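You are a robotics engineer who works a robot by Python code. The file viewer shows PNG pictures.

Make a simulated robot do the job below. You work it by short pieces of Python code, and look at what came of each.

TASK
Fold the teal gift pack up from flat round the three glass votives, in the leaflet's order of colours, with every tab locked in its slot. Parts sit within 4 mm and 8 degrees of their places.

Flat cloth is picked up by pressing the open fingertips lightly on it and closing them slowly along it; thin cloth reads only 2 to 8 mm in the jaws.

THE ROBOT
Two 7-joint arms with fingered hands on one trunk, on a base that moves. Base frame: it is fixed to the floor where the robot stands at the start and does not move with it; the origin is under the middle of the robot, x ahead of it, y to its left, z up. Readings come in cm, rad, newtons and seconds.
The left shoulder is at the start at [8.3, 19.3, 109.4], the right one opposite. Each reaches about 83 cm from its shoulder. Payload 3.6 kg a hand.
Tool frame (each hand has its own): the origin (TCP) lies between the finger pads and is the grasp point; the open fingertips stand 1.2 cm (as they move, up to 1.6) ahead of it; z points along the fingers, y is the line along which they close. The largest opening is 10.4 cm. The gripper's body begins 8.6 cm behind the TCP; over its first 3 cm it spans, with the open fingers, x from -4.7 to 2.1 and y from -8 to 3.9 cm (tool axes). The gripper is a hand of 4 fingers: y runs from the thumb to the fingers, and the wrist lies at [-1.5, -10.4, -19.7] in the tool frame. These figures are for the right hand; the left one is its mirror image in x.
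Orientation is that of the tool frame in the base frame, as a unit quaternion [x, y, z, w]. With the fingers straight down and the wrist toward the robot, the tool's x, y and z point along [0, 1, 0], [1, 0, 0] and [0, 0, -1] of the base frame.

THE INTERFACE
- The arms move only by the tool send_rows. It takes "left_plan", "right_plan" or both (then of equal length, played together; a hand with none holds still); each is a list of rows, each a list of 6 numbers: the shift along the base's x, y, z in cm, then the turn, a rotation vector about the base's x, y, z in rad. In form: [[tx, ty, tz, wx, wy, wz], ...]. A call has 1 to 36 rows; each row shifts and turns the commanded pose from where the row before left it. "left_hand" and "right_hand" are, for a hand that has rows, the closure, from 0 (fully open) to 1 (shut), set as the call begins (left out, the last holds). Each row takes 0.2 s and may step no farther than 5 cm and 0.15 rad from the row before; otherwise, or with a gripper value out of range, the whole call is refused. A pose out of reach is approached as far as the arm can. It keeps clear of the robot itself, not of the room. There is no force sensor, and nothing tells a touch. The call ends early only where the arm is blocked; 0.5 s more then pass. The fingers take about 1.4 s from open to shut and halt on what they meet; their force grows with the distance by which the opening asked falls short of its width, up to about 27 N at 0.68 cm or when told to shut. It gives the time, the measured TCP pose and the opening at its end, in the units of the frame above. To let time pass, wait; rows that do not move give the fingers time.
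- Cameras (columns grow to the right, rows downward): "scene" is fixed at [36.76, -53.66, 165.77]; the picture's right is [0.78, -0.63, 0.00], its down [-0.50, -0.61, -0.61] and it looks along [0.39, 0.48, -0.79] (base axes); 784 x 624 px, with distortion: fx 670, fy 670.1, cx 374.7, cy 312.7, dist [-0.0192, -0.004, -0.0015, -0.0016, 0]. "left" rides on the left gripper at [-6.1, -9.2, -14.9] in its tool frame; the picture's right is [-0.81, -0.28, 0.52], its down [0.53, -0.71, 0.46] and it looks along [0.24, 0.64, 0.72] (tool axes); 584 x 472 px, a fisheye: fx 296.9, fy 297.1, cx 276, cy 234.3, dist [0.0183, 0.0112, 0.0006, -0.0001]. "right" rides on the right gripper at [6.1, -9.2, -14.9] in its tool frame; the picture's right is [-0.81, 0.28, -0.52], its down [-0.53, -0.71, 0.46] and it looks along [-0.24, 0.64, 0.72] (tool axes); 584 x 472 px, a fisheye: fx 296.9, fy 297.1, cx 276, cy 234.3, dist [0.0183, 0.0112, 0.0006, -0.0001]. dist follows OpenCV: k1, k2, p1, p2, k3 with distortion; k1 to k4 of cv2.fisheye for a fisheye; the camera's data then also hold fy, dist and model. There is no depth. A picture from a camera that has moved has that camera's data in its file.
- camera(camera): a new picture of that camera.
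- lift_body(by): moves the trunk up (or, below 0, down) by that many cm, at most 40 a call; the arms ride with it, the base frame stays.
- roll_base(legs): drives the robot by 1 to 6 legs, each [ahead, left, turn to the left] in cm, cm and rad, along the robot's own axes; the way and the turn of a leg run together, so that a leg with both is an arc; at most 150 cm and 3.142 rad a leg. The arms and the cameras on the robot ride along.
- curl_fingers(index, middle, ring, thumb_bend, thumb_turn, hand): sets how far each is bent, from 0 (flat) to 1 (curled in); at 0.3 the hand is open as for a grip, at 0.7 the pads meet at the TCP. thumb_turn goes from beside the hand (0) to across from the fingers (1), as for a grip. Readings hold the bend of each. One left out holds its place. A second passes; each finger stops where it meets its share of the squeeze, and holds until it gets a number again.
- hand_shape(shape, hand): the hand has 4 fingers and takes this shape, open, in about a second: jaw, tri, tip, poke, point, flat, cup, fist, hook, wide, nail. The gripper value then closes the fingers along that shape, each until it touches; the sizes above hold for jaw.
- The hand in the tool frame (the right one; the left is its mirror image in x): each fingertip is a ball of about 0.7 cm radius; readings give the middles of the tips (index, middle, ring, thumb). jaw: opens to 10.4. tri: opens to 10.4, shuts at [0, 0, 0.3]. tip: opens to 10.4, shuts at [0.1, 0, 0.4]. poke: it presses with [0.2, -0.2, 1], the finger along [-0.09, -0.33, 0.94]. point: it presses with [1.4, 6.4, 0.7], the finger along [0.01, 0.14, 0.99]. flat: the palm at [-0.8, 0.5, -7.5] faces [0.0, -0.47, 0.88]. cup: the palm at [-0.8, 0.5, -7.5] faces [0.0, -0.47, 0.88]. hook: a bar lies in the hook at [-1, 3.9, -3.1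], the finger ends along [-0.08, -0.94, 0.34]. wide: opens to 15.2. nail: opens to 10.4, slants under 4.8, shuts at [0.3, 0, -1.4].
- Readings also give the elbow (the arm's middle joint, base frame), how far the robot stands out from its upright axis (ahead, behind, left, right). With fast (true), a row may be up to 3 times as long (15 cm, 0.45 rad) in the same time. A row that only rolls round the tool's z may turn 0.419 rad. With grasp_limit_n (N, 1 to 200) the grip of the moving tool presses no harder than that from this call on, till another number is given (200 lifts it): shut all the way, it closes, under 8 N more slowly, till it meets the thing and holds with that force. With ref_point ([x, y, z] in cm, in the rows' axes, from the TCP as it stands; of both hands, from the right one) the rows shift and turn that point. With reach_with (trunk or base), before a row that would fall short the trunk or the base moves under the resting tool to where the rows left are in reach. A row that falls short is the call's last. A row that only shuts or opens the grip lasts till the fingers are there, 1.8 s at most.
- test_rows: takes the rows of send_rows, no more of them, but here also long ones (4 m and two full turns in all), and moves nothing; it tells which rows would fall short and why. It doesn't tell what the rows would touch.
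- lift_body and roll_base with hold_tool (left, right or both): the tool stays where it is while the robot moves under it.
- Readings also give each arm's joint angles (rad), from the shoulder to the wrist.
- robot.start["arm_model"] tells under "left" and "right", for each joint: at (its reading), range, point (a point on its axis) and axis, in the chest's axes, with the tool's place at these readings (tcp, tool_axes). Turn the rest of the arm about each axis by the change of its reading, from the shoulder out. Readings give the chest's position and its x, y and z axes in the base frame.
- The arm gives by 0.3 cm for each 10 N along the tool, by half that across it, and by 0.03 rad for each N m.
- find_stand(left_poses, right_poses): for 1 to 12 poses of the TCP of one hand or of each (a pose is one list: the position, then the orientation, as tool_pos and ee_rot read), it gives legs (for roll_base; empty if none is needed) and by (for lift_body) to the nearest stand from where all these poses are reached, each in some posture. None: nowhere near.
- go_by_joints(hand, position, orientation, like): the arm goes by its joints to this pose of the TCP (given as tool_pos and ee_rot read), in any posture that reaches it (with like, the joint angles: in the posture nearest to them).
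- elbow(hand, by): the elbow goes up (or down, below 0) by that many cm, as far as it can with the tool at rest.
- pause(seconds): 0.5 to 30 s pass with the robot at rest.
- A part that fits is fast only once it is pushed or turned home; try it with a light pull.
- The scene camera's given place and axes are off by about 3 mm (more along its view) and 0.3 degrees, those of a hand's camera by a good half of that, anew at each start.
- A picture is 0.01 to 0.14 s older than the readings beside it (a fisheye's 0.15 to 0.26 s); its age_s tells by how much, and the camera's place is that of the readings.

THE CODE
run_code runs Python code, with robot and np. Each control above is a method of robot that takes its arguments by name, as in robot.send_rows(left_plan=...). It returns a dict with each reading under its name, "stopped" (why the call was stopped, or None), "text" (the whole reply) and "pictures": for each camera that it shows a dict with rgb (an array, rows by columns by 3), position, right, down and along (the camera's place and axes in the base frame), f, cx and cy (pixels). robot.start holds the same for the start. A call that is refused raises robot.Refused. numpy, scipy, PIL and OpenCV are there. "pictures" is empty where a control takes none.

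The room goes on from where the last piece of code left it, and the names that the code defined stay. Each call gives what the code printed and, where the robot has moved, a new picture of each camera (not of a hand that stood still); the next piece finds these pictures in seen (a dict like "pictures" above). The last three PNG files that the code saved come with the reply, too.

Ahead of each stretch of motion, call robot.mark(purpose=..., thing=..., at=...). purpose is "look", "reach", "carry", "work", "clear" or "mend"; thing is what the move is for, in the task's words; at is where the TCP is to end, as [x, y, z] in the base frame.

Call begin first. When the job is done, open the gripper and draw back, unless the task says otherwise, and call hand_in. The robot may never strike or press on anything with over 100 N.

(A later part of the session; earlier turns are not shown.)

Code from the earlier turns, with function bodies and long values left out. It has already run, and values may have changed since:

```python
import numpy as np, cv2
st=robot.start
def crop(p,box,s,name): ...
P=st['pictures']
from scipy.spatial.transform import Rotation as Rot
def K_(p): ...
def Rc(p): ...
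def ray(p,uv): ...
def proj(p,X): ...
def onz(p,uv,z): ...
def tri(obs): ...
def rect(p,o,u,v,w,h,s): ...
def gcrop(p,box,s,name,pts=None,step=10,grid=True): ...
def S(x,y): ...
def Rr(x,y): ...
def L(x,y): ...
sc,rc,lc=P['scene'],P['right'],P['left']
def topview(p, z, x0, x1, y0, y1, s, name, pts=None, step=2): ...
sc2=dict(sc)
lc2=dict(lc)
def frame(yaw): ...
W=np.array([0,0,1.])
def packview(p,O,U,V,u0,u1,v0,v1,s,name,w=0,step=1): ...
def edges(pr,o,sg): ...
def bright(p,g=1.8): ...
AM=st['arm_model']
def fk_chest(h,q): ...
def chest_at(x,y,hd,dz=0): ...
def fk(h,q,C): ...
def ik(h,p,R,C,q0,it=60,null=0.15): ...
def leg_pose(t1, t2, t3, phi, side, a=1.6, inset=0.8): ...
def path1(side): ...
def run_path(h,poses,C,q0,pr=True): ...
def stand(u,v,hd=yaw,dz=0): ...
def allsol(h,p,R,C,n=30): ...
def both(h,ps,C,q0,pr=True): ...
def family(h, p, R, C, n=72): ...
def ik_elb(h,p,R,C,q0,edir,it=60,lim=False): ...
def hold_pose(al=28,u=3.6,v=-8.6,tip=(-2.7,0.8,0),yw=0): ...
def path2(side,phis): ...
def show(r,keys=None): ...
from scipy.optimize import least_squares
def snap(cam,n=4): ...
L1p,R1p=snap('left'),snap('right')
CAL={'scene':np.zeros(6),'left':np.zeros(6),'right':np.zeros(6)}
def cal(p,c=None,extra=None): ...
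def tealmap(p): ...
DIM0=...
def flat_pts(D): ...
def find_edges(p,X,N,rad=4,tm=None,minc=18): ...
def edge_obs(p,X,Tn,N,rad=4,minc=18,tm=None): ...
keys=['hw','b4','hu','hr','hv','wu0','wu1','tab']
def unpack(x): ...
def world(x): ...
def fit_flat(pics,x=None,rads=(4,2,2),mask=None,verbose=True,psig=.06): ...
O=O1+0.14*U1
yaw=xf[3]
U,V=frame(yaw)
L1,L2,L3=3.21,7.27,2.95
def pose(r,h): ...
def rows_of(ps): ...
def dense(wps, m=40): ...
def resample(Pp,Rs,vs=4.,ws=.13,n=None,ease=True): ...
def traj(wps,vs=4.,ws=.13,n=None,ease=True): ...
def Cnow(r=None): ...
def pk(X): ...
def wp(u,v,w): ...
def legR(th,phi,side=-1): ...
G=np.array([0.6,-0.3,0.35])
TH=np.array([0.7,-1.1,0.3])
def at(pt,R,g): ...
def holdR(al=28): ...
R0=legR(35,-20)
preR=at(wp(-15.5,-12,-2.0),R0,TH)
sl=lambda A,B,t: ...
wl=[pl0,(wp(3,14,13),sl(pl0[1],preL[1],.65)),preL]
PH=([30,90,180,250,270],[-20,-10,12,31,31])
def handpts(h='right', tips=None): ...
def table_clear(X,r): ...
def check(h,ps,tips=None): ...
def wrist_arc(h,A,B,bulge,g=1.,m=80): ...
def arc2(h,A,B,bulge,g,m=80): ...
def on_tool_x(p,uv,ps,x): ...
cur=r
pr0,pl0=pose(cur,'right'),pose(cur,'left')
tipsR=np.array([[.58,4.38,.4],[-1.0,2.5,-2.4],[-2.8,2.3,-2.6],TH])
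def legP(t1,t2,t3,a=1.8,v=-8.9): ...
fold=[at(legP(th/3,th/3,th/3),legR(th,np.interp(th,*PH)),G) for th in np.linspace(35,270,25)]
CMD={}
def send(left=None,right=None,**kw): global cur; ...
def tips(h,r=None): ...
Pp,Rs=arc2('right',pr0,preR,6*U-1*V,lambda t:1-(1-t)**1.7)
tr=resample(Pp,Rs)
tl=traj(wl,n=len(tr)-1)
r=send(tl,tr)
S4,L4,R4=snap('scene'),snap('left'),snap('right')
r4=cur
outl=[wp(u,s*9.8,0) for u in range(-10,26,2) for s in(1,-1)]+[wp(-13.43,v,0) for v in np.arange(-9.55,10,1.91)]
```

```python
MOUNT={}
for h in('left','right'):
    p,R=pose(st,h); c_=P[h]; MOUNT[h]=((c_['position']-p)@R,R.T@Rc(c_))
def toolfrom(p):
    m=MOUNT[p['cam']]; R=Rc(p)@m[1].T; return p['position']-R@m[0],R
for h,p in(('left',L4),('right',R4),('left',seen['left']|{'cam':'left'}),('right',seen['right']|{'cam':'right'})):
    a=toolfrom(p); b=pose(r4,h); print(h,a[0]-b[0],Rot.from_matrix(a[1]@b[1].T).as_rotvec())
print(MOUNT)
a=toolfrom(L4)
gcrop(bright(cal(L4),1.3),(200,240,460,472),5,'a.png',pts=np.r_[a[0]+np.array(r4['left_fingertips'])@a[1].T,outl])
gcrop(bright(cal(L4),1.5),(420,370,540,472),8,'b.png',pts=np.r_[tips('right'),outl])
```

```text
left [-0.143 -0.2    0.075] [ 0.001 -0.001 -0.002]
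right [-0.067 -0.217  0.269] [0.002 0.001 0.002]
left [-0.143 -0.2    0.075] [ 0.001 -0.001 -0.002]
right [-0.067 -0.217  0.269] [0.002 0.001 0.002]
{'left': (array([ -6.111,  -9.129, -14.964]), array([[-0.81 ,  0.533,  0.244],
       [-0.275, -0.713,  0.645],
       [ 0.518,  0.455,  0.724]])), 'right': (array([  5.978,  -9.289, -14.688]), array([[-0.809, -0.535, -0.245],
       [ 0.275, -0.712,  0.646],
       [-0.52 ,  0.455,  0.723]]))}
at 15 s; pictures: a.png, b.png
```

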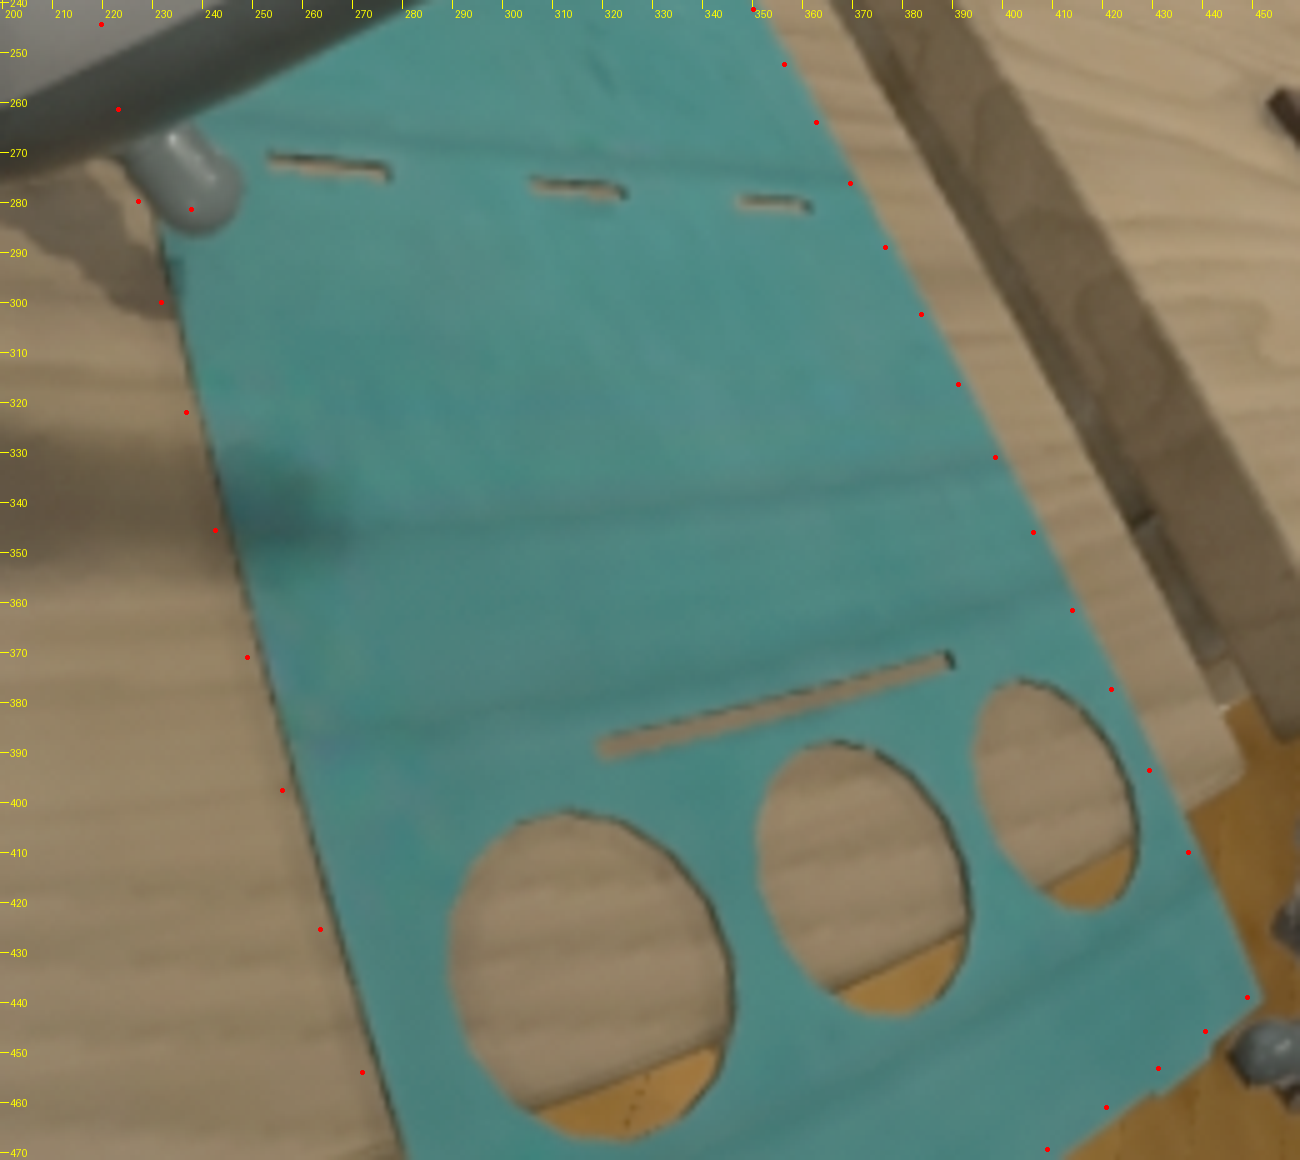

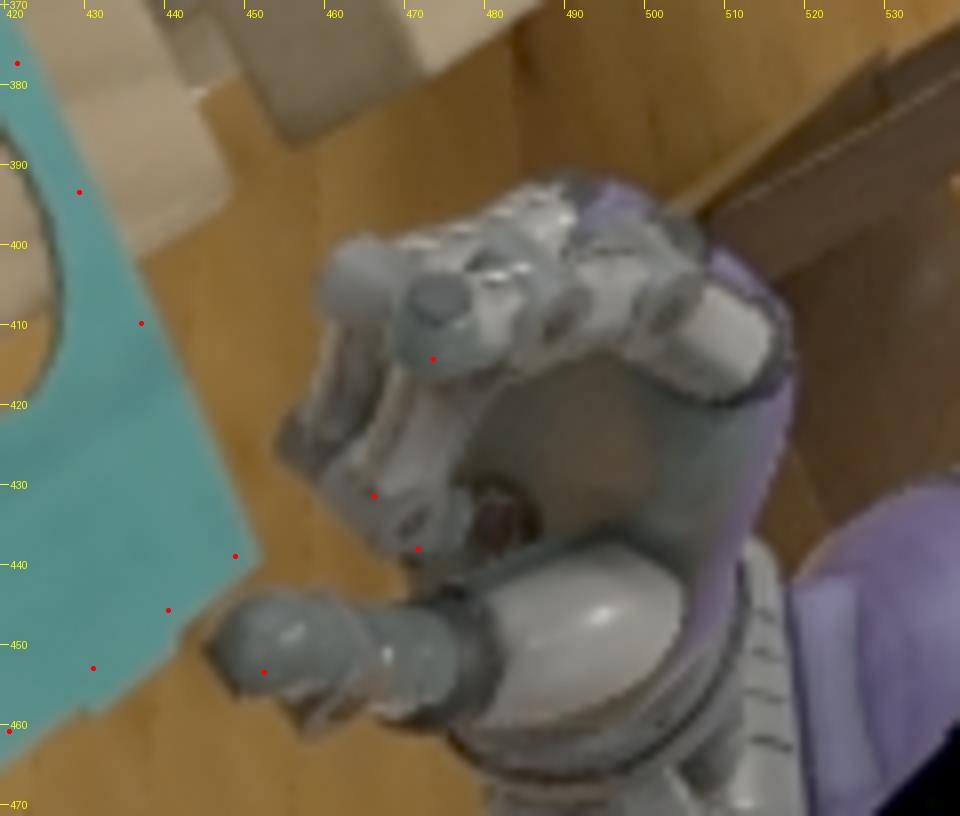

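```python
MOUNT={'left':(np.array([-6.1,-9.2,-14.9]),MOUNT['left'][1]),'right':(np.array([6.1,-9.2,-14.9]),MOUNT['right'][1])}
def best_pose(r,p):
    a=toolfrom(p)
    if r is None: return a
    b=pose(r,p['cam']); return (a[0]+b[0])/2,sl(a[1],b[1],.5)
def cam_at(p,ps,c):
    m=MOUNT[p['cam']]; q=dict(p); q['position']=ps[0]+ps[1]@m[0]; q['right'],q['down'],q['along']=(ps[1]@m[1]).T; return cal(q,c)
r1={'left_tool_pos':[70.57,-8.33,103.26],'left_ee_rot':[0.662,0.749,0.0,-0.001],'right_tool_pos':[68.63,-52.67,113.47],'right_ee_rot':[0.662,0.75,0.0,-0.001]}
stops={'l0':(lc2,st),'r0':(rc,st),'l1':(L1p,r1),'r1':(R1p,r1),'l4':(L4,r4),'r4':(R4,r4)}
sn=list(stops); BP={k:best_pose(r_,p) for k,(p,r_) in stops.items()}
# fingertip observations: (picture, stop of the hand, finger, pixel)
FO=[('s','r0',2,(307.4,408.0)),('s','r0',1,(295.5,399)),('s','l0',0,(161.8,193.2)),('s','l4',2,(362.2,378.6)),('s','l4',0,(395.8,327.6)),('s','l4',1,(396.3,332.3)),('s','r4',3,(387.5,609.5)),('s','r4',0,(407,577.8)),
('l0','l0',0,(266.5,220.8)),('l0','l0',1,(249.5,233.3)),('r0','r0',0,(285.3,222.8)),('r0','r0',1,(303,235.7)),('l4','l4',2,(238.5,277.3)),('l4','r4',3,(452,449.5)),('l4','r4',0,(474.5,411)),
('r4','r4',0,(279.3,238.7)),('r4','l4',0,(256.8,255)),('r4','l4',1,(259,267.5))]
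# the card seen edge on from the right hand
EO=[('r4',(-13.43,-9.55,-0.06),(241.5,277.7)),('r4',(-13.43,9.55,-0.06),(134.5,298.8))]
nk=len(keys)
def un2(x):
    D=dict(DIM0); D.update({k:DIM0[k]+x[4+i] for i,k in enumerate(keys)}); n=4+nk
    c={'scene':x[n:n+6],'left':x[n+6:n+12],'right':x[n+12:n+18]}; n+=18
    ps={k:(BP[k][0]+x[n+6*i:n+6*i+3],Rot.from_rotvec(x[n+6*i+3:n+6*i+6]).as_matrix()@BP[k][1]) for i,k in enumerate(sn)}
    cams={k:cam_at(stops[k][0],ps[k],c[stops[k][0]['cam']]) for k in sn}; cams['s']=cal(sc2,c['scene'])
    return D,c,ps,cams
def world2(x,D):
    F=flat_pts(D); u_,v_=frame(x[3]); X=x[:3]+F[:,:1]*u_+F[:,1:2]*v_; N=F[:,2:3]*u_+F[:,3:4]*v_; return X,np.cross(W,N),N
DIM0.update(hu=7.36,b1=8.18,b2=7.06,b3=7.19,b4=3.72,hw=9.8,hr=2.5,hv=6.0,wu0=23.36,wu1=25.21,tab=1.38)
x0=np.r_[O,yaw,np.zeros(nk+18+6*len(sn)+3)]; x=x0.copy(); x[4+nk:4+nk+18]=np.r_[CAL['scene'],CAL['left'],CAL['right']]
ds=[1.]*nk; ds[keys.index('hu')]=1e-3
sig=np.r_[[5,5,5,.1],ds,[.2,.2,.35,.004,.004,.004],[.12,.12,.15,.0025,.0025,.0025]*2,([.07]*3+[.0012]*3)*len(sn),.3,.3,.3]
ci={'scene':0,'left':1,'right':2}; ek=['s','l0','r0','l1','r1','l4']
for rad in (4,2,2):
    D,c,ps,cams=un2(x); X,Tn,N=world2(x,D)
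    obs={k:edge_obs(cams[k],X,Tn,N,rad) for k in ek}
    def res(x,split=False):
        D,c,ps,cams=un2(x); X,_,_=world2(x,D); r_=[]
        for k in ek:
            ok,o,nn=obs[k]; r_.append((np.sum((proj(cams[k],X[ok])-o[ok])*nn[ok],1)+x[-3+ci[cams[k]['cam']]])/0.8)
        f_=[]
        for k,s_,i,uv in FO:
            h='left' if s_[0]=='l' else 'right'; t=ps[s_][0]+ps[s_][1]@np.array(stops[s_][1][h+'_fingertips'][i]); f_.append((proj(cams[k],t)[0]-uv)/1.2)
        u_,v_=frame(x[3])
        for k,q,uv in EO: f_.append((proj(cams[k],x[:3]+q[0]*u_+q[1]*v_+q[2]*W)[0]-uv)/np.array([3,1.]))
        if split: return r_,np.array(f_)*1.2
        return np.r_[np.concatenate(r_),np.ravel(f_),(x-x0)/sig]
    sol=least_squares(res,x,loss='soft_l1',x_scale=sig); x=sol.x
D,c,ps,cams=un2(x); r_,f_=res(x,True); cov=np.linalg.inv(sol.jac.T@sol.jac)
print([round(float(np.std(a))*.8,2) for a in r_]); print(f_.round(1).T); print(x[:3],np.degrees(x[3]),'sd',np.sqrt(np.diag(cov))[:4],'shift',pk(x[:3]))
print({k:round(float(D[k]),2) for k in keys}); print(c); print(x[4+nk+18:-3].reshape(-1,6))
```

```text
[0.08, 0.13, 0.24, 0.12, 0.12, 0.16]
[[-0.2  0.3 -0.6 -1.1 -0.2 -0.4  0.  -0.7 -0.2 -0.7  0.6 -1.  -0.2  1.2 -0.5 -0.7  0.3  0.   0.2 -0. ]
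 [ 1.  -0.6  0.5  0.3  0.5 -0.1  0.3  0.2  0.5 -1.6  0.6 -0.3  0.2  0.5 -0.1 -0.4 -0.6  0.1 -0.3  0.4]]
[ 65.016 -24.873  82.05 ] 7.049528405933576 sd [0.065 0.054 0.068 0.002] shift [-0.433  0.078  0.133]
{'hw': 9.81, 'b4': 3.73, 'hu': 7.36, 'hr': 2.49, 'hv': 6.02, 'wu0': 23.35, 'wu1': 25.16, 'tab': 1.34}
{'scene': array([-0.01 ,  0.094, -0.724, -0.001,  0.005, -0.002]), 'left': array([-0.08 ,  0.18 , -0.243, -0.002,  0.002,  0.002]), 'right': array([-0.057, -0.104, -0.35 , -0.004,  0.001,  0.004])}
[[-0.03  -0.076 -0.002 -0.     0.001 -0.001]
 [-0.035 -0.042  0.024 -0.001  0.    -0.   ]
 [-0.017  0.019 -0.041  0.    -0.     0.   ]
 [ 0.016  0.073  0.019  0.001 -0.    -0.001]
 [ 0.034  0.042 -0.015 -0.    -0.    -0.   ]
 [ 0.05  -0.006  0.008  0.    -0.    -0.   ]]
at 15 s; pictures: none, as the robot has not moved
```

```python
for k in c: CAL[k]=c[k].copy()
O=x[:3].copy(); yaw=x[3]; U,V=frame(yaw); O_A=O.copy(); yaw_A=yaw
RING=np.array([2.8,2.4,-0.03]); TH=np.array([0.72,-1.2,0.27])
R0=legR(35,-20)
holdL=at(wp(3.6,8.7,0.5),holdR(),RING)
tl=traj([CMD['left'],at(wp(3.6,9.0,1.4),holdR(),RING),holdL],n=6)
inR=at(wp(-12.4,-8.9,-1.45),R0,TH)
tr=traj([CMD['right'],inR],n=6)
robot.mark(purpose='reach',thing='teal gift pack (inner wall and base)',at=list(inR[0]))
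r=send(tl,tr); print(pk(tips('left')),pk(tips('right'))); show(r,['tips','bend'])
```

```text
left pk [1.07 7.08 3.13] err [-0.13 -0.27  0.17] [-0.002 -0.005  0.001] q [ 0.51  0.71 -0.08  2.17  1.28 -0.82  0.72] w 16.6
right pk [-11.64  -9.98  -0.74] err [-0.41 -0.58  0.06] [ 0.001 -0.007 -0.026] q [ 0.34  0.98 -0.78  2.02 -2.66 -0.78 -2.54] w 4.03
stopped None t 16.3
[[10.84   8.779  5.395]
 [11.631  9.329  3.099]
 [ 3.452  8.37   0.778]
 [-3.307  9.781 16.743]] [[ -9.555  -9.403   3.069]
 [-13.198 -14.854  -1.332]
 [-12.319 -16.13   -2.205]
 [-12.806  -9.472  -1.408]]
left_bend [0.0, 0.0, 0.58, 0.1, 0.0]
left_fingertips [[-1.17, 9.78, -2.53], [1.12, 10.56, -1.94], [2.69, 2.37, -0.03], [-10.79, -4.31, -8.76]]
right_bend [0.42, 0.95, 0.96, 0.67, 0.98]
right_fingertips [[0.65, 4.31, 0.44], [-0.89, -1.3, -4.9], [-2.49, -1.5, -5.65], [0.72, -1.22, 0.25]]
at 16 s; pictures: scene, right, left
```

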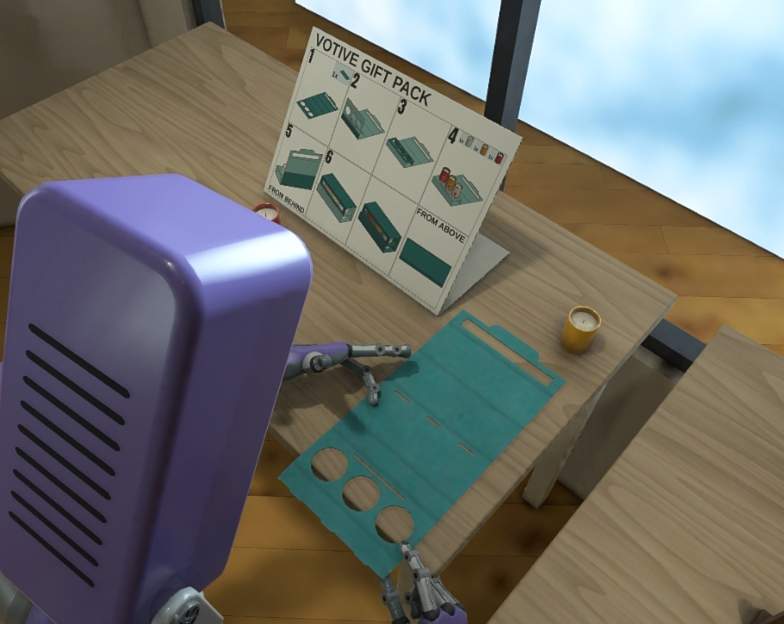

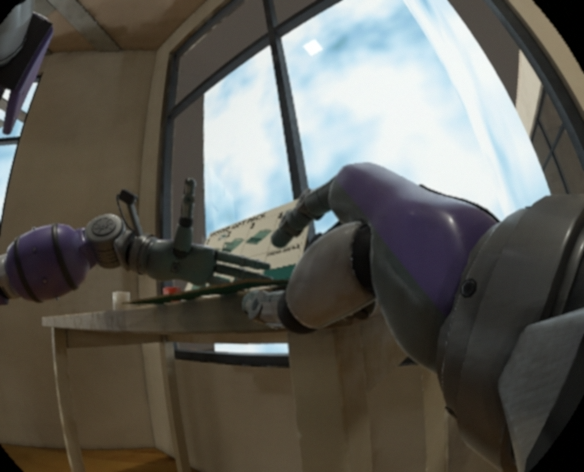

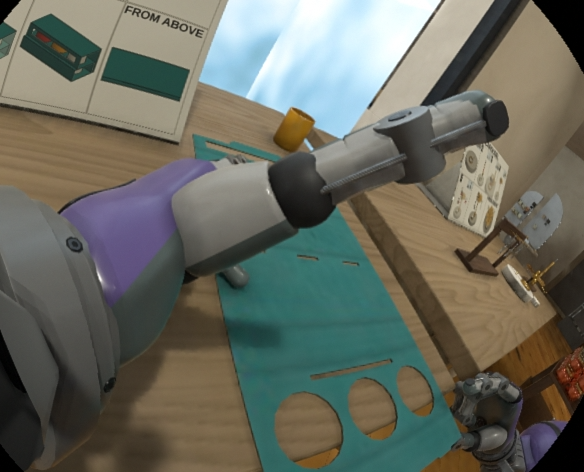

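```python
print(r['text'])
S5,L5,R5=snap('scene'),snap('left'),snap('right'); r5=cur
for p in (L5,R5):
    a=toolfrom(p); h=p['cam']; print(h,((a[0]-CMD[h][0])@np.array([U,V,W]).T).round(2),Rot.from_matrix(a[1]@CMD[h][1].T).as_rotvec().round(3))
outl=[wp(u,s*9.8,0) for u in range(-10,26,2) for s in(1,-1)]+[wp(-13.43,v,0) for v in np.arange(-9.55,10,1.91)]
gcrop(bright(cal(S5),1.3),(360,520,490,624),8,'a.png',pts=np.r_[tips('right'),outl])
gcrop(bright(cal(L5),1.5),(420,340,584,472),7,'b.png',pts=np.r_[tips('right'),outl])
p,R=pose(r,'right'); print(pk(p+handpts()[:,:3]@R.T))
gcrop(bright(cal(L5),1.3),(200,240,330,330),8,'c.png',pts=np.r_[tips('left'),outl])
```

```text
t: 16.3
left_tool_pos: [65.21, -17.71, 85.18]
left_ee_rot: [0.568, 0.641, -0.34, 0.388]
left_gripper_width: 16.6
left_shape: fingers
left_bend: [0.0, 0.0, 0.58, 0.1, 0.0]
left_fingertips: [[-1.17, 9.78, -2.53], [1.12, 10.56, -1.94], [2.69, 2.37, -0.03], [-10.79, -4.31, -8.76]]
left_joint angles: [0.511, 0.714, -0.08, 2.168, 1.281, -0.815, 0.723]
left_elbow: [25.66, 6.6, 85.51]
right_tool_pos: [54.69, -36.21, 81.31]
right_ee_rot: [0.29, 0.716, 0.623, -0.12]
right_gripper_width: 4.03
right_shape: fingers
right_bend: [0.42, 0.95, 0.96, 0.67, 0.98]
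right_fingertips: [[0.65, 4.31, 0.44], [-0.89, -1.3, -4.9], [-2.49, -1.5, -5.65], [0.72, -1.22, 0.25]]
right_joint angles: [0.344, 0.976, -0.777, 2.019, -2.66, -0.778, -2.545]
right_elbow: [32.52, -76.66, 90.13]
left joints allow a turn about the tool's z of: [3.491, -2.443]
right joints allow a turn about the tool's z of: [0.873, -0.873]
trunk travel left (down, up): [-32.5, 21.1]
robot x, y, heading: [21.2, -33.83, 0.127]
stands out: [57.5, 28.0, 47.0, 51.8]
chest position: [27.49, -33.28, 110.52]
chest axes: [[0.8332, 0.1041, -0.543], [-0.1231, 0.9924, 0.0013], [0.539, 0.0658, 0.8397]]
left [-0.2  -0.25  0.28] [-0.003 -0.007  0.   ]
right [-0.49 -0.6  -0.15] [ 0.    -0.001 -0.021]
[[-22.431 -28.731  -6.271]
 [-19.21  -24.68   -4.41 ]
 [-26.087 -21.521  -2.162]
 [-16.002 -20.654  -2.176]
 [-11.59  -17.96   -0.311]
 [-13.959 -16.836   1.343]
 [-10.013 -16.66    0.69 ]
 [-12.687 -15.391   2.558]]
at 16 s; pictures: a.png, b.png, c.png
```

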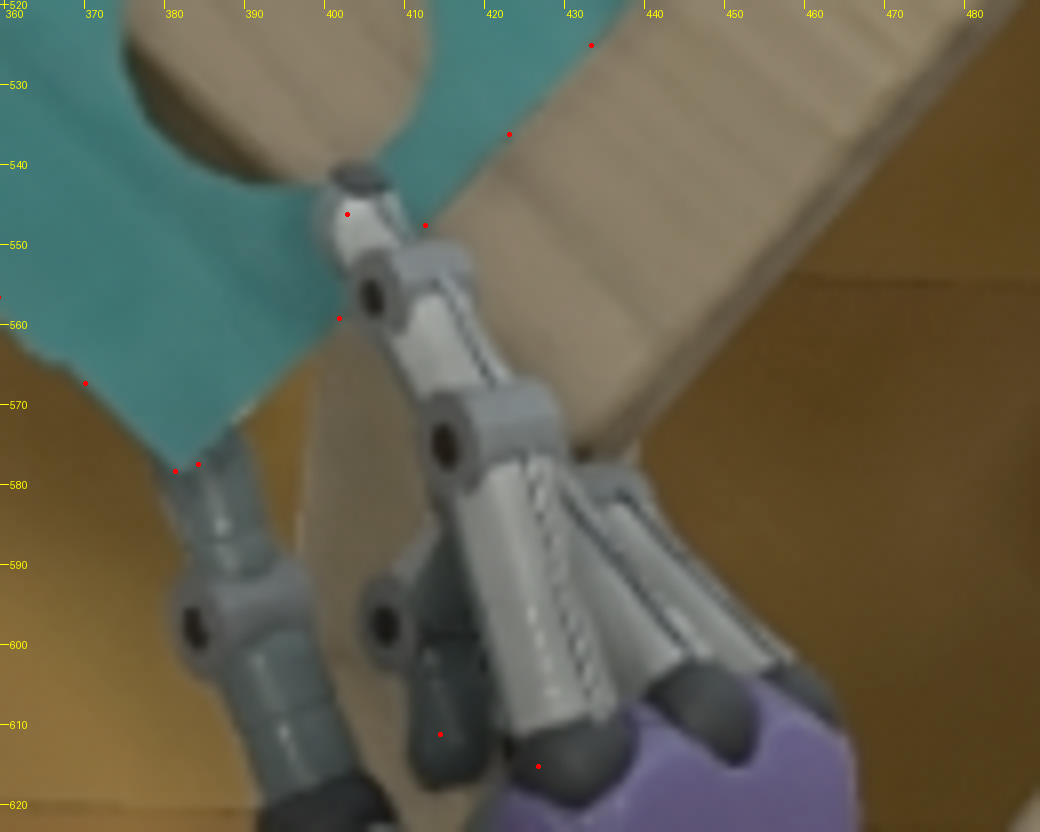

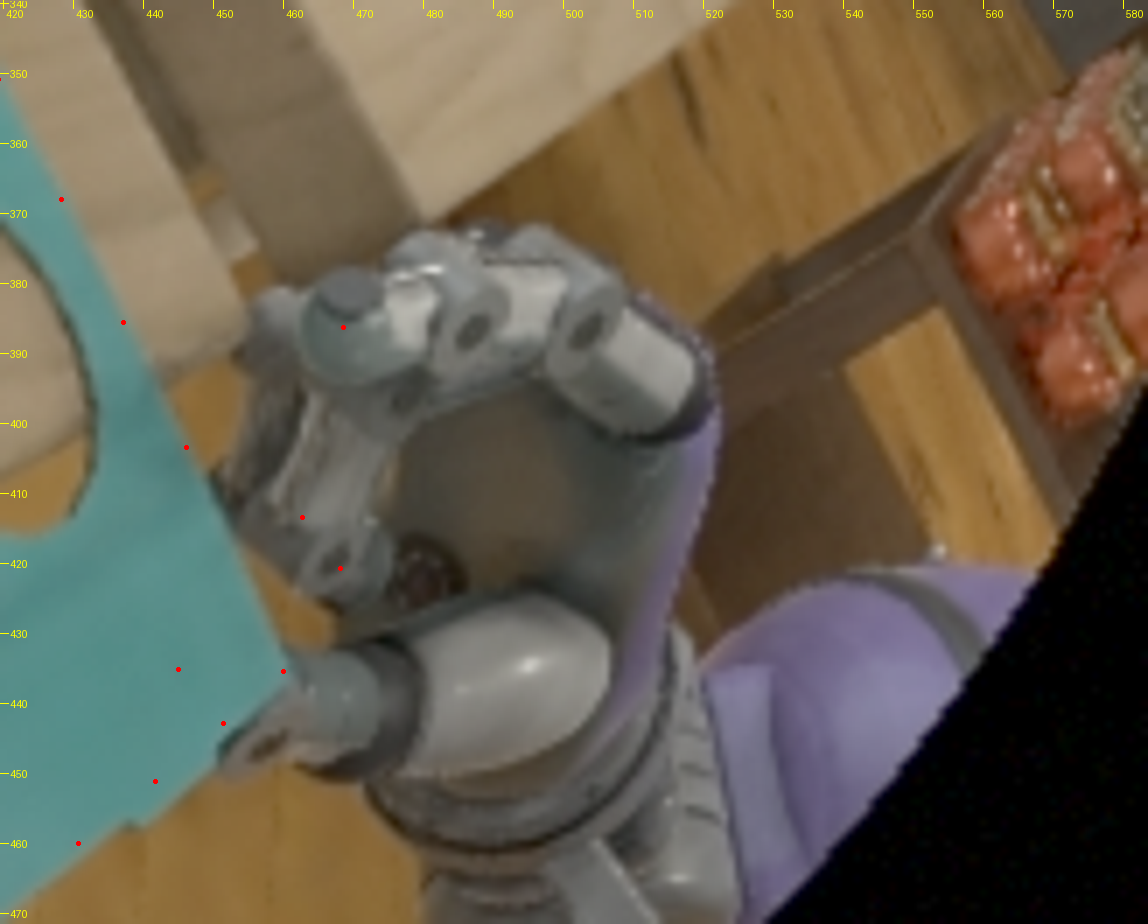

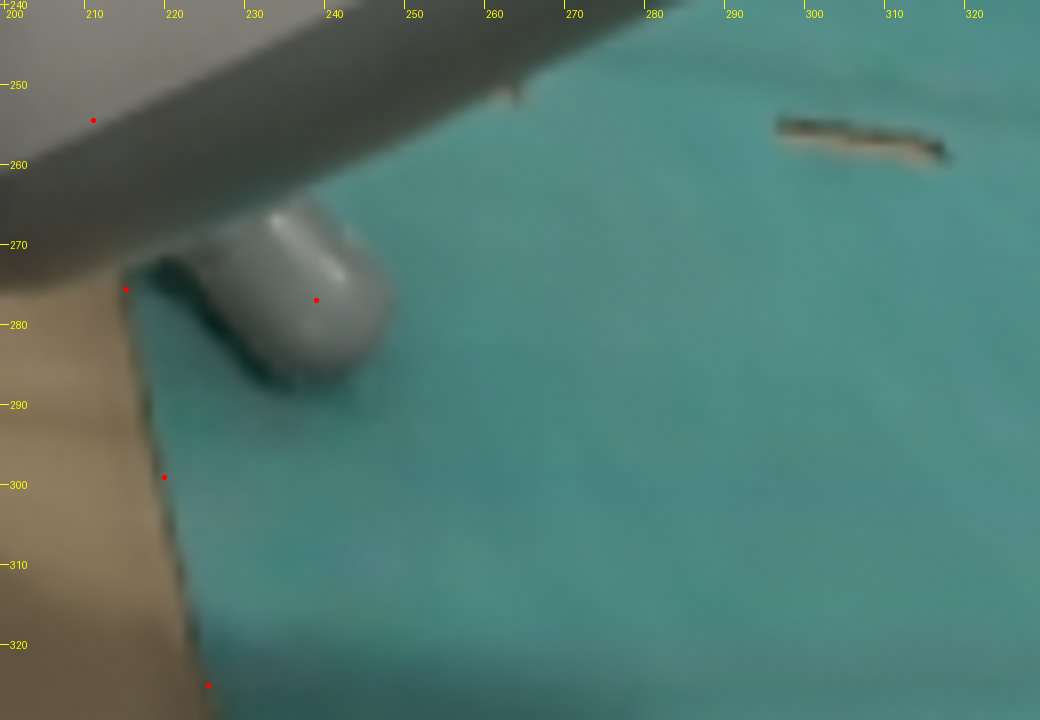

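```python
def nrm(th): t=np.radians(th); return -np.cos(t)*W-np.sin(t)*U
def thumb_at(t1,t2,t3,a=1.8,v=-8.9): return legP(t1,t2,t3,a,v)+0.77*nrm(t1+t2+t3)
R1=legR(37,-20)
wps=[CMD['right'],at(wp(-12.9,-9.5,-1.1),R0,TH),at(wp(-12.85,-9.45,0.2),R0,TH),at(thumb_at(7,4.5,0.5,2.05,-9.15),R0,TH),at(thumb_at(14,9,1),R0,TH),at(thumb_at(21,14,2),R1,TH)]
tr=[wps[0],wps[1]]+traj(wps[1:],n=7)[1:]
print(np.round(pk([p+R@TH for p,R in tr]),2))
robot.mark(purpose='work',thing='teal gift pack: fold up the front wall',at=list(tr[-1][0]))
r=send(None,tr); print(pk(tips('left')),pk(tips('right'))); show(r,['tips','bend'])
```

```text
[[-12.4   -8.9   -1.45]
 [-12.9   -9.5   -1.1 ]
 [-12.88  -9.48  -0.34]
 [-12.67  -9.29   0.9 ]
 [-12.28  -9.05   2.08]
 [-11.87  -8.91   3.28]
 [-11.41  -8.88   4.48]
 [-11.05  -8.88   5.31]
 [-10.85  -8.9    5.72]]
left pk [1.37 7.29 3.39] err [ 0.17 -0.07  0.43] [-0.004 -0.016 -0.001] q [ 0.52  0.71 -0.08  2.17  1.28 -0.81  0.72] w 16.6
right pk [-9.69 -9.34  6.38] err [-0.02  0.06  0.06] [ 0.001 -0.002  0.003] q [ 0.36  1.07 -0.65  2.24 -2.52 -0.57 -2.53] w 3.96
stopped None t 18.4
[[11.115  8.977  5.753]
 [11.931  9.516  3.464]
 [ 3.909  8.632  0.928]
 [-3.15  10.046 16.945]] [[ -7.468  -8.698  10.104]
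 [-11.122 -14.253   5.842]
 [-10.224 -15.31    4.858]
 [-11.116  -8.878   5.878]]
left_bend [0.0, 0.0, 0.57, 0.1, 0.0]
left_fingertips [[-1.17, 9.78, -2.53], [1.12, 10.56, -1.94], [2.84, 2.5, -0.03], [-10.79, -4.31, -8.76]]
right_bend [0.42, 0.95, 0.95, 0.62, 0.96]
right_fingertips [[0.65, 4.31, 0.44], [-0.89, -1.3, -4.9], [-2.48, -1.55, -5.45], [0.95, -1.26, 0.15]]
at 18 s; pictures: scene, right
```

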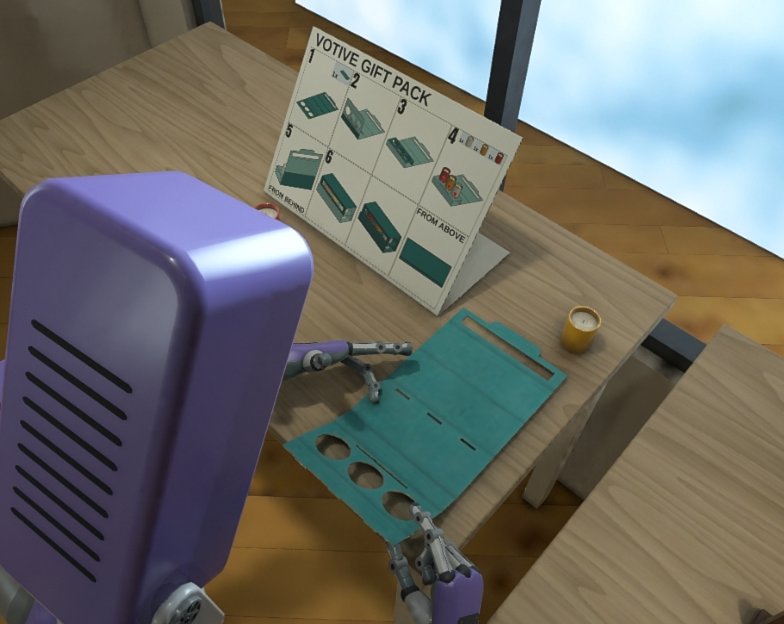

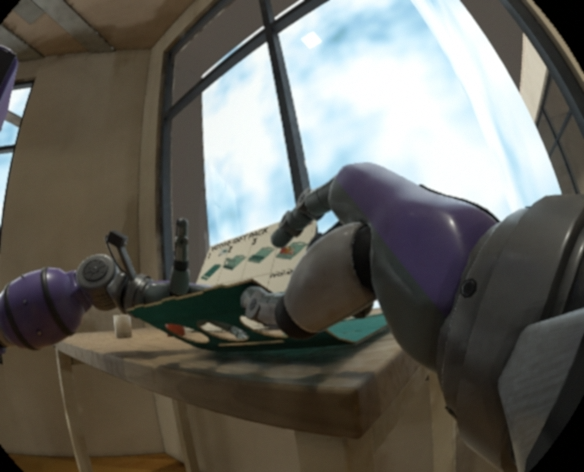

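```python
S6,L6,R6=snap('scene'),snap('left'),snap('right'); r6=cur
HU=dict(H1=0,H2=-3.21,H3=-10.48,H4=8.18,H5=15.24,H6=22.43); HW=9.81; FAR=26.15; TAB=27.5
def fold_pts(F,ang):
    # F: (u,v) of the flat blank -> pack frame points; ang = H1..H6 in degrees
    u=F[:,0]; out=np.zeros((len(F),3)); out[:,1]=F[:,1]
    for sg,hs,aa in((-1,[0,-3.21,-10.48],ang[:3]),(1,[8.18,15.24,22.43],ang[3:])):
        m=(sg*u>sg*hs[0]); s=sg*u[m]; h=[sg*a for a in hs]+[99]; cu=np.full(m.sum(),hs[0]*1.); cw=np.zeros(m.sum()); t=0
        for i in range(3):
            t+=np.radians(aa[i]); l=np.clip(s-h[i],0,h[i+1]-h[i]); cu+=sg*l*np.cos(t); cw+=l*np.sin(t)
        out[m,0]=cu; out[m,2]=cw
    m=(u>=0)&(u<=8.18); out[m,0]=u[m]
    return out
def outline():
    P_=[]
    for u in np.arange(-13,25.9,.5):
        if min(abs(u-h) for h in HU.values())<.3: continue
        hw=HW if u>-10.48 else HW-0.26*(-10.48-u)/2.95
        P_+=[(u,hw,0,1),(u,-hw,0,-1)]
    for v in np.r_[np.linspace(5.3,9,6),-np.linspace(5.3,9,6)]: P_.append((FAR,v,1,0))
    for v in np.linspace(-3,3,8): P_.append((TAB,v,1,0))
    for v in [-9,-8.3,-7.7,-4.2,-3.4,-2.6,-1.8,1.8,2.6,3.4,4.2,7.7,8.3,9]: P_.append((-13.43,v,-1,0))
    for v in [-6.5,-6,-5.5,-.5,0,.5,5.5,6,6.5]: P_.append((-13.62,v,-1,0))
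    for v in np.linspace(-7.3,7.3,14): P_+=[(23.35,v,1,0),(25.18,v,-1,0)]
    for k in (-1,0,1):
        for a in np.radians(np.arange(0,360,15)): P_.append((-7.36+2.49*np.cos(a),k*6.02+2.49*np.sin(a),-np.cos(a),-np.sin(a)))
    return np.array(P_)
OL=outline()
def state_pts(s,F):
    # s: du,dv,dw, rot about u,v,w (deg), H1..H6
    B=np.array([U,V,W]).T; Rm=B@Rot.from_rotvec(np.radians(s[3:6])).as_matrix()
    return O+B@s[:3]+fold_pts(F,s[6:12])@Rm.T
def state_geo(s):
    X=state_pts(s,OL[:,:2]); N=state_pts(s,OL[:,:2]+.02*OL[:,2:4])-X; Tn=state_pts(s,OL[:,:2]+.02*np.c_[-OL[:,3],OL[:,2]])-X
    return X,Tn/.02,N/.02
def fit_state(pics,s0,sg=None,rads=(8,5,3,2),pobs=(),minc=14,sel=None):
    s0=np.array(s0,float); s=s0.copy(); sg=np.array([1,1,.7,4,6,4,15,15,15,6,6,6.]) if sg is None else np.array(sg,float)
    tms=[tealmap(p) for p in pics]
    for rad in rads:
        X,Tn,N=state_geo(s); obs=[list(edge_obs(p,X,Tn,N,rad,minc,tm)) for p,tm in zip(pics,tms)]
        if sel is not None:
            for o in obs: o[0]=o[0]&sel
        def res(s):
            X=state_pts(s,OL[:,:2]); r_=[np.sum((proj(p,X[o[0]])-o[1][o[0]])*o[2][o[0]],1)/.7 for p,o in zip(pics,obs)]
            r_+=[(proj(p,state_pts(s,np.array([f],float)))[0]-uv)/.5 for p,f,uv in pobs]
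            return np.r_[np.concatenate(r_),(s-s0)/sg]
        sol=least_squares(res,s,loss='cauchy' if rad<8 else 'soft_l1',x_scale=sg); s=sol.x
    print([int(o[0].sum()) for o in obs],'med',round(float(np.median(np.abs(sol.fun[:-12])))*.7,2),'pos',s[:3].round(2),'rot',s[3:6].round(1),'H',s[6:].round(1))
    return s
def overlay(p,s,box,sc_,name,extra=None,g=1.4):
    X=state_pts(s,OL[:,:2]); gcrop(bright(p,g),box,sc_,name,pts=X if extra is None else np.r_[X,extra],step=20)
def calr(p,r=None):
    return cal(p) if p['cam']=='scene' else cam_at(p,best_pose(cur if r is None else r,p),CAL[p['cam']])
pics6=[calr(S6),calr(L6),calr(R6)]
s6=fit_state(pics6,[0.1,0,.6,-2.5,2,0,21,14,2,2,0,0])
overlay(pics6[0],s6,(270,300,580,580),4,'a.png'); overlay(pics6[1],s6,(180,120,584,472),3,'b.png'); overlay(pics6[2],s6,(110,250,400,380),5,'c.png',g=1.9)
```

```text
[270, 207, 51] med 0.17 pos [0.43 0.12 0.3 ] rot [-2.4 -0.4  0.3] H [21.3  9.3  0.2 -0.6  0.5 -0.4]
at 18 s; pictures: a.png, b.png, c.png
```

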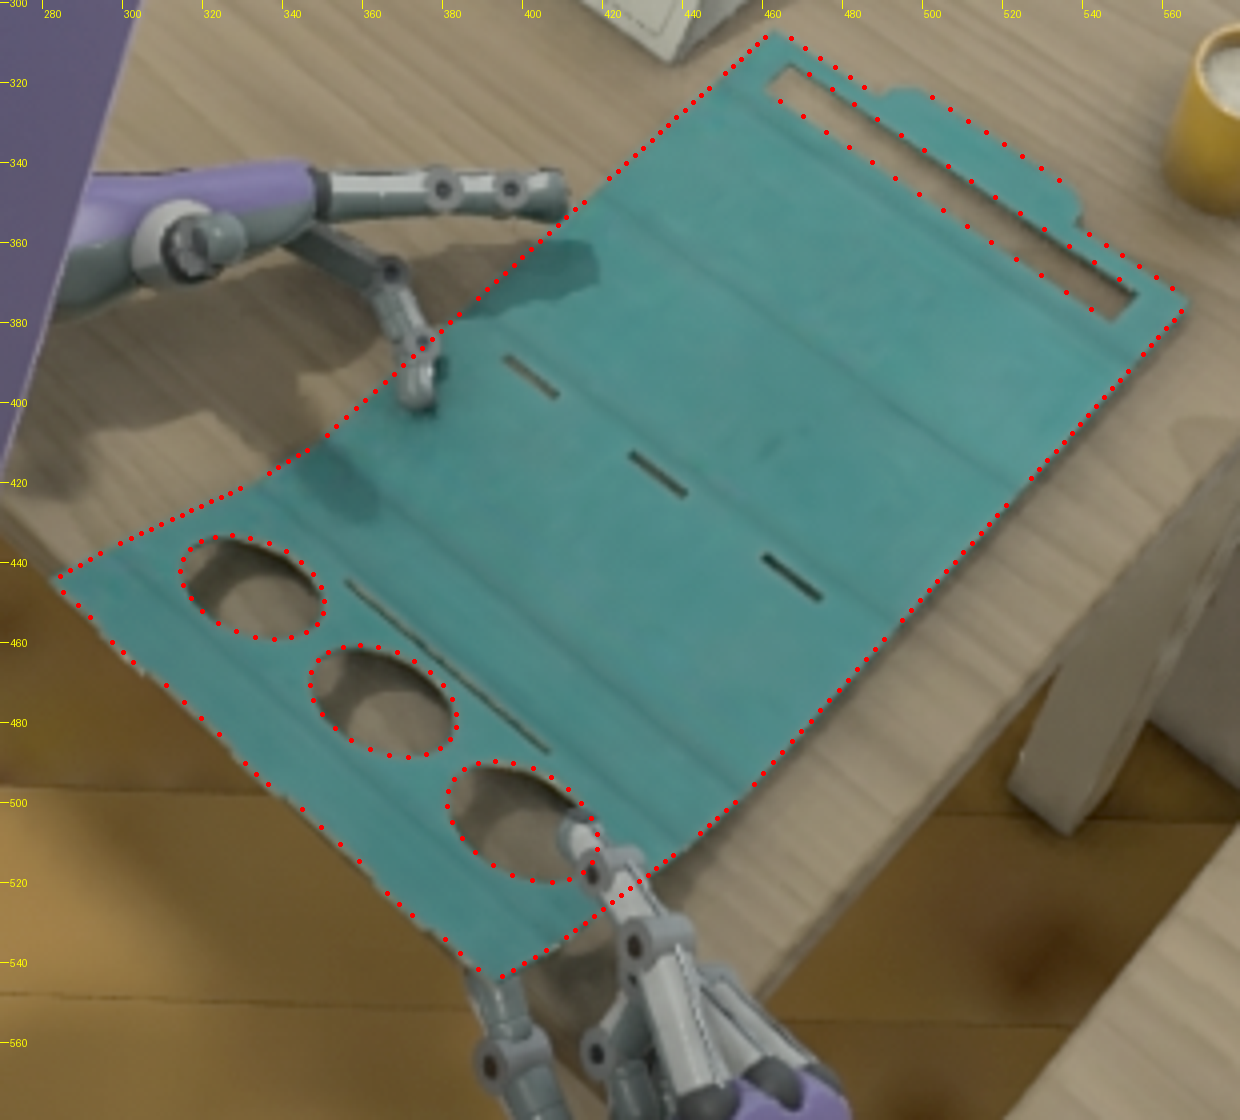

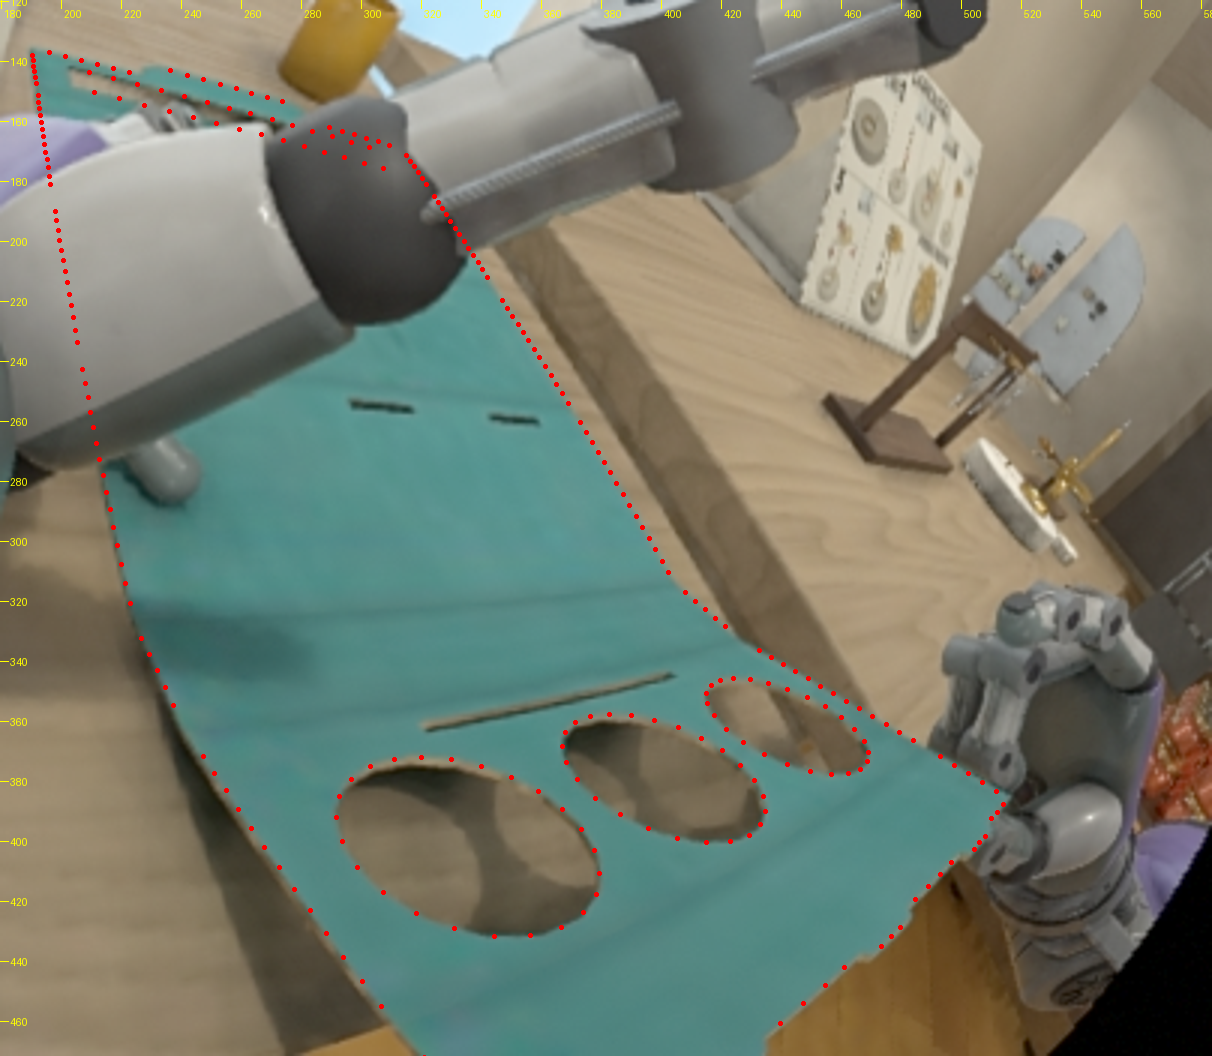

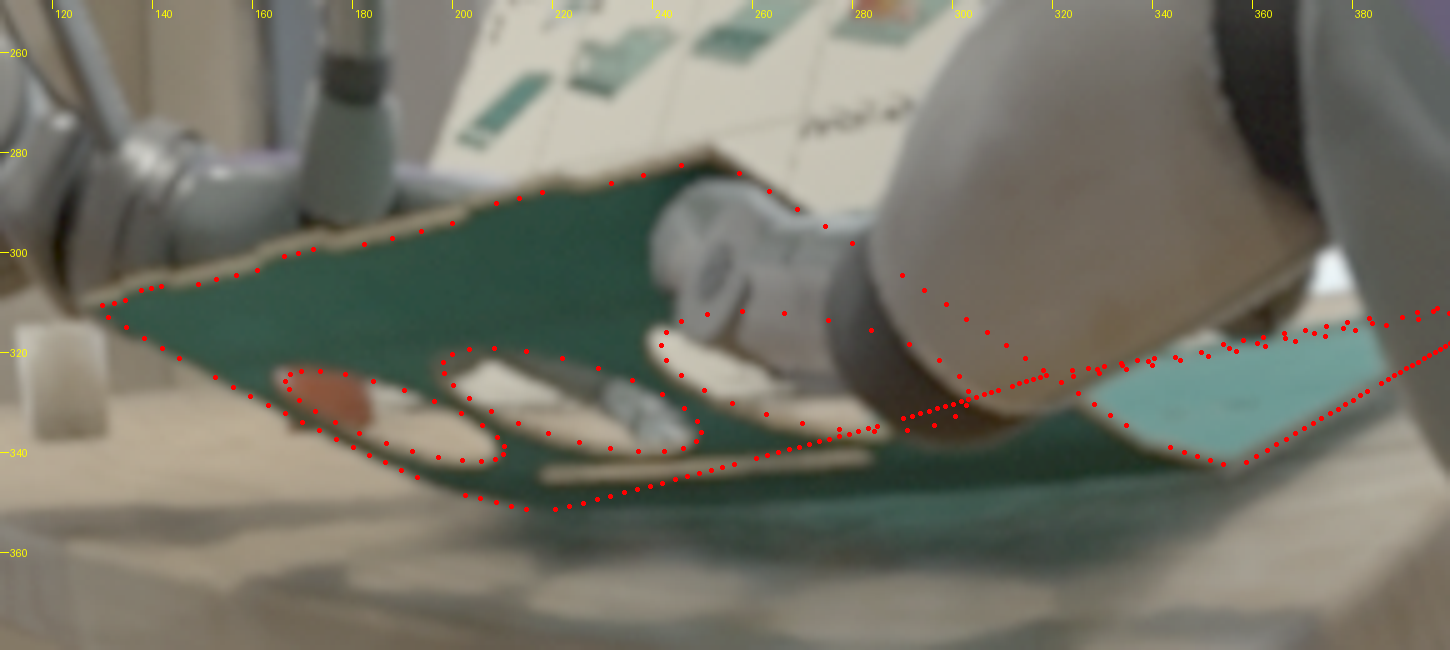

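```python
C=Cnow(); qn=np.array(cur['right_joint angles']); rg=np.array(AM['right']['range'])
def Rz(a): return Rot.from_euler('z',np.radians(a)).as_matrix()
B3=np.array([U,V,W])
for th,phi,yw in [(45,-60,0),(55,-60,0),(45,-45,0),(55,-45,0),(60,-40,-15),(65,-35,-25),(70,-30,-35),(55,-75,0)]:
    R=Rz(yw)@legR(th,phi); t=R@np.array([0,.33,.94]); line=f'{th},{phi},{yw} t={(B3@t).round(2)} '
    for pt in [wp(-13.5,3,-1.2),wp(-2,4,6.3)]:
        best=None
        for sw in range(30,121,15):
            for q0_ in (qn,[1.2,1.2,-1,2.3,-1.9,.6,-2.3]):
                q,e,pts=ik_elb('right',*at(pt,R,TH),C,q0_,np.radians(sw),it=40)
                m=np.min(np.minimum(q-rg[:,0],rg[:,1]-q))
                if e<.01 and (best is None or m>best[0]): best=(m,sw,q,pts)
        line+=f'| m={best[0]:.2f} sw={best[1]} {best[2][3:].round(1)} wr={pk(best[3][5]).round(0)} '
    tx=robot.test_rows(right_plan=rows_of([CMD['right'],at(wp(-14.5,-7,0),sl(CMD['right'][1],R,.5),TH),at(wp(-14.5,3,-1.2),R,TH),at(wp(-11,3,2.4),R,TH),at(wp(-11,3,-1),R,TH),at(wp(-2,4,6.3),R,TH)]))['text'].split('\n')[0][:120]
    print(line); print('    ',tx)
```

```text
45,-60,0 t=[ 0.81  0.47 -0.34] | m=-0.39 sw=120 [ 2.4 -0.2 -2.4 -3.4] wr=[-31.  -9.   4.] | m=-0.57 sw=120 [ 2.4 -3.4  1.8 -0.6] wr=[-20.  -8.  11.] 
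     right hand would fall short: row 2, 3, 4, 5 (row 2: joint 5, 7 at its end (1 is at the shoulder); short by 5.5 cm and 0.
55,-60,0 t=[ 0.74  0.47 -0.48] | m=-0.33 sw=120 [ 2.5 -0.1 -2.2 -3.3] wr=[-30.  -9.   7.] | m=-0.38 sw=120 [ 2.4 -3.2  1.7 -0.5] wr=[-19.  -8.  14.] 
     right hand would fall short: row 2, 3, 4, 5 (row 2: joint 4, 5, 7 at its end (1 is at the shoulder); short by 4.9 cm and
45,-45,0 t=[ 0.7   0.66 -0.24] | m=-0.57 sw=120 [ 2.3 -0.8 -2.2 -3.6] wr=[-29. -13.   1.] | m=-0.58 sw=120 [ 2.3 -0.7 -1.6 -3.6] wr=[-17. -12.   9.] 
     right hand would fall short: row 2, 3 (row 2: joint 5, 7 at its end (1 is at the shoulder); short by 1.0 cm and 0.017 ra
55,-45,0 t=[ 0.65  0.66 -0.36] | m=-0.45 sw=120 [ 2.4 -0.6 -2.  -3.5] wr=[-28. -13.   4.] | m=-0.50 sw=120 [ 2.4 -0.5 -1.5 -3.5] wr=[-17. -12.  11.] 
     right hand would fall short: row 2, 3, 5 (row 2: the arm would meet the robot's body; short by 1.5 cm and 0.035 rad; ano
60,-40,-15 t=[ 0.75  0.54 -0.36] | m=-0.32 sw=120 [ 2.4 -0.2 -2.3 -3. ] wr=[-31. -10.   4.] | m=-0.33 sw=120 [ 2.4 -0.2 -1.8 -3.3] wr=[-19.  -9.  11.] 
     right hand would fall short: row 2, 3, 4, 5 (row 2: the arm would meet the robot's body; short by 4.4 cm and 0.157 rad; 
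65,-35,-25 t=[ 0.8   0.48 -0.35] | m=-0.34 sw=90 [ 2.4 -0.5 -2.3 -3.3] wr=[-32.  -8.   4.] | m=-0.13 sw=120 [ 2.4 -0.1 -1.9 -3.1] wr=[-21.  -7.  11.] 
     right hand would fall short: row 2, 3, 4, 5 (row 2: the arm would meet the robot's body; short by 5.6 cm and 0.244 rad; 
70,-30,-35 t=[ 0.85  0.4  -0.33] | m=-0.37 sw=120 [ 2.3 -2.7  2.4  0.8] wr=[-33.  -6.   3.] | m=-0.04 sw=120 [ 2.3  0.1 -2.  -2.9] wr=[-22.  -5.  11.] 
     right hand would fall short: row 2, 3, 4, 5 (row 2: the arm would meet the robot's body; short by 6.6 cm and 0.314 rad; 
55,-75,0 t=[ 0.79  0.24 -0.55] | m=-0.23 sw=120 [ 2.4 -2.7  2.2 -0.1] wr=[-32.  -4.   9.] | m=-0.01 sw=120 [ 2.4 -2.9  1.8 -0.6] wr=[-20.  -3.  16.] 
     right hand would fall short: row 2, 3, 4, 5 (row 2: joint 4, 7 at its end (1 is at the shoulder); short by 8.6 cm and 0.
at 18 s; pictures: scene
```

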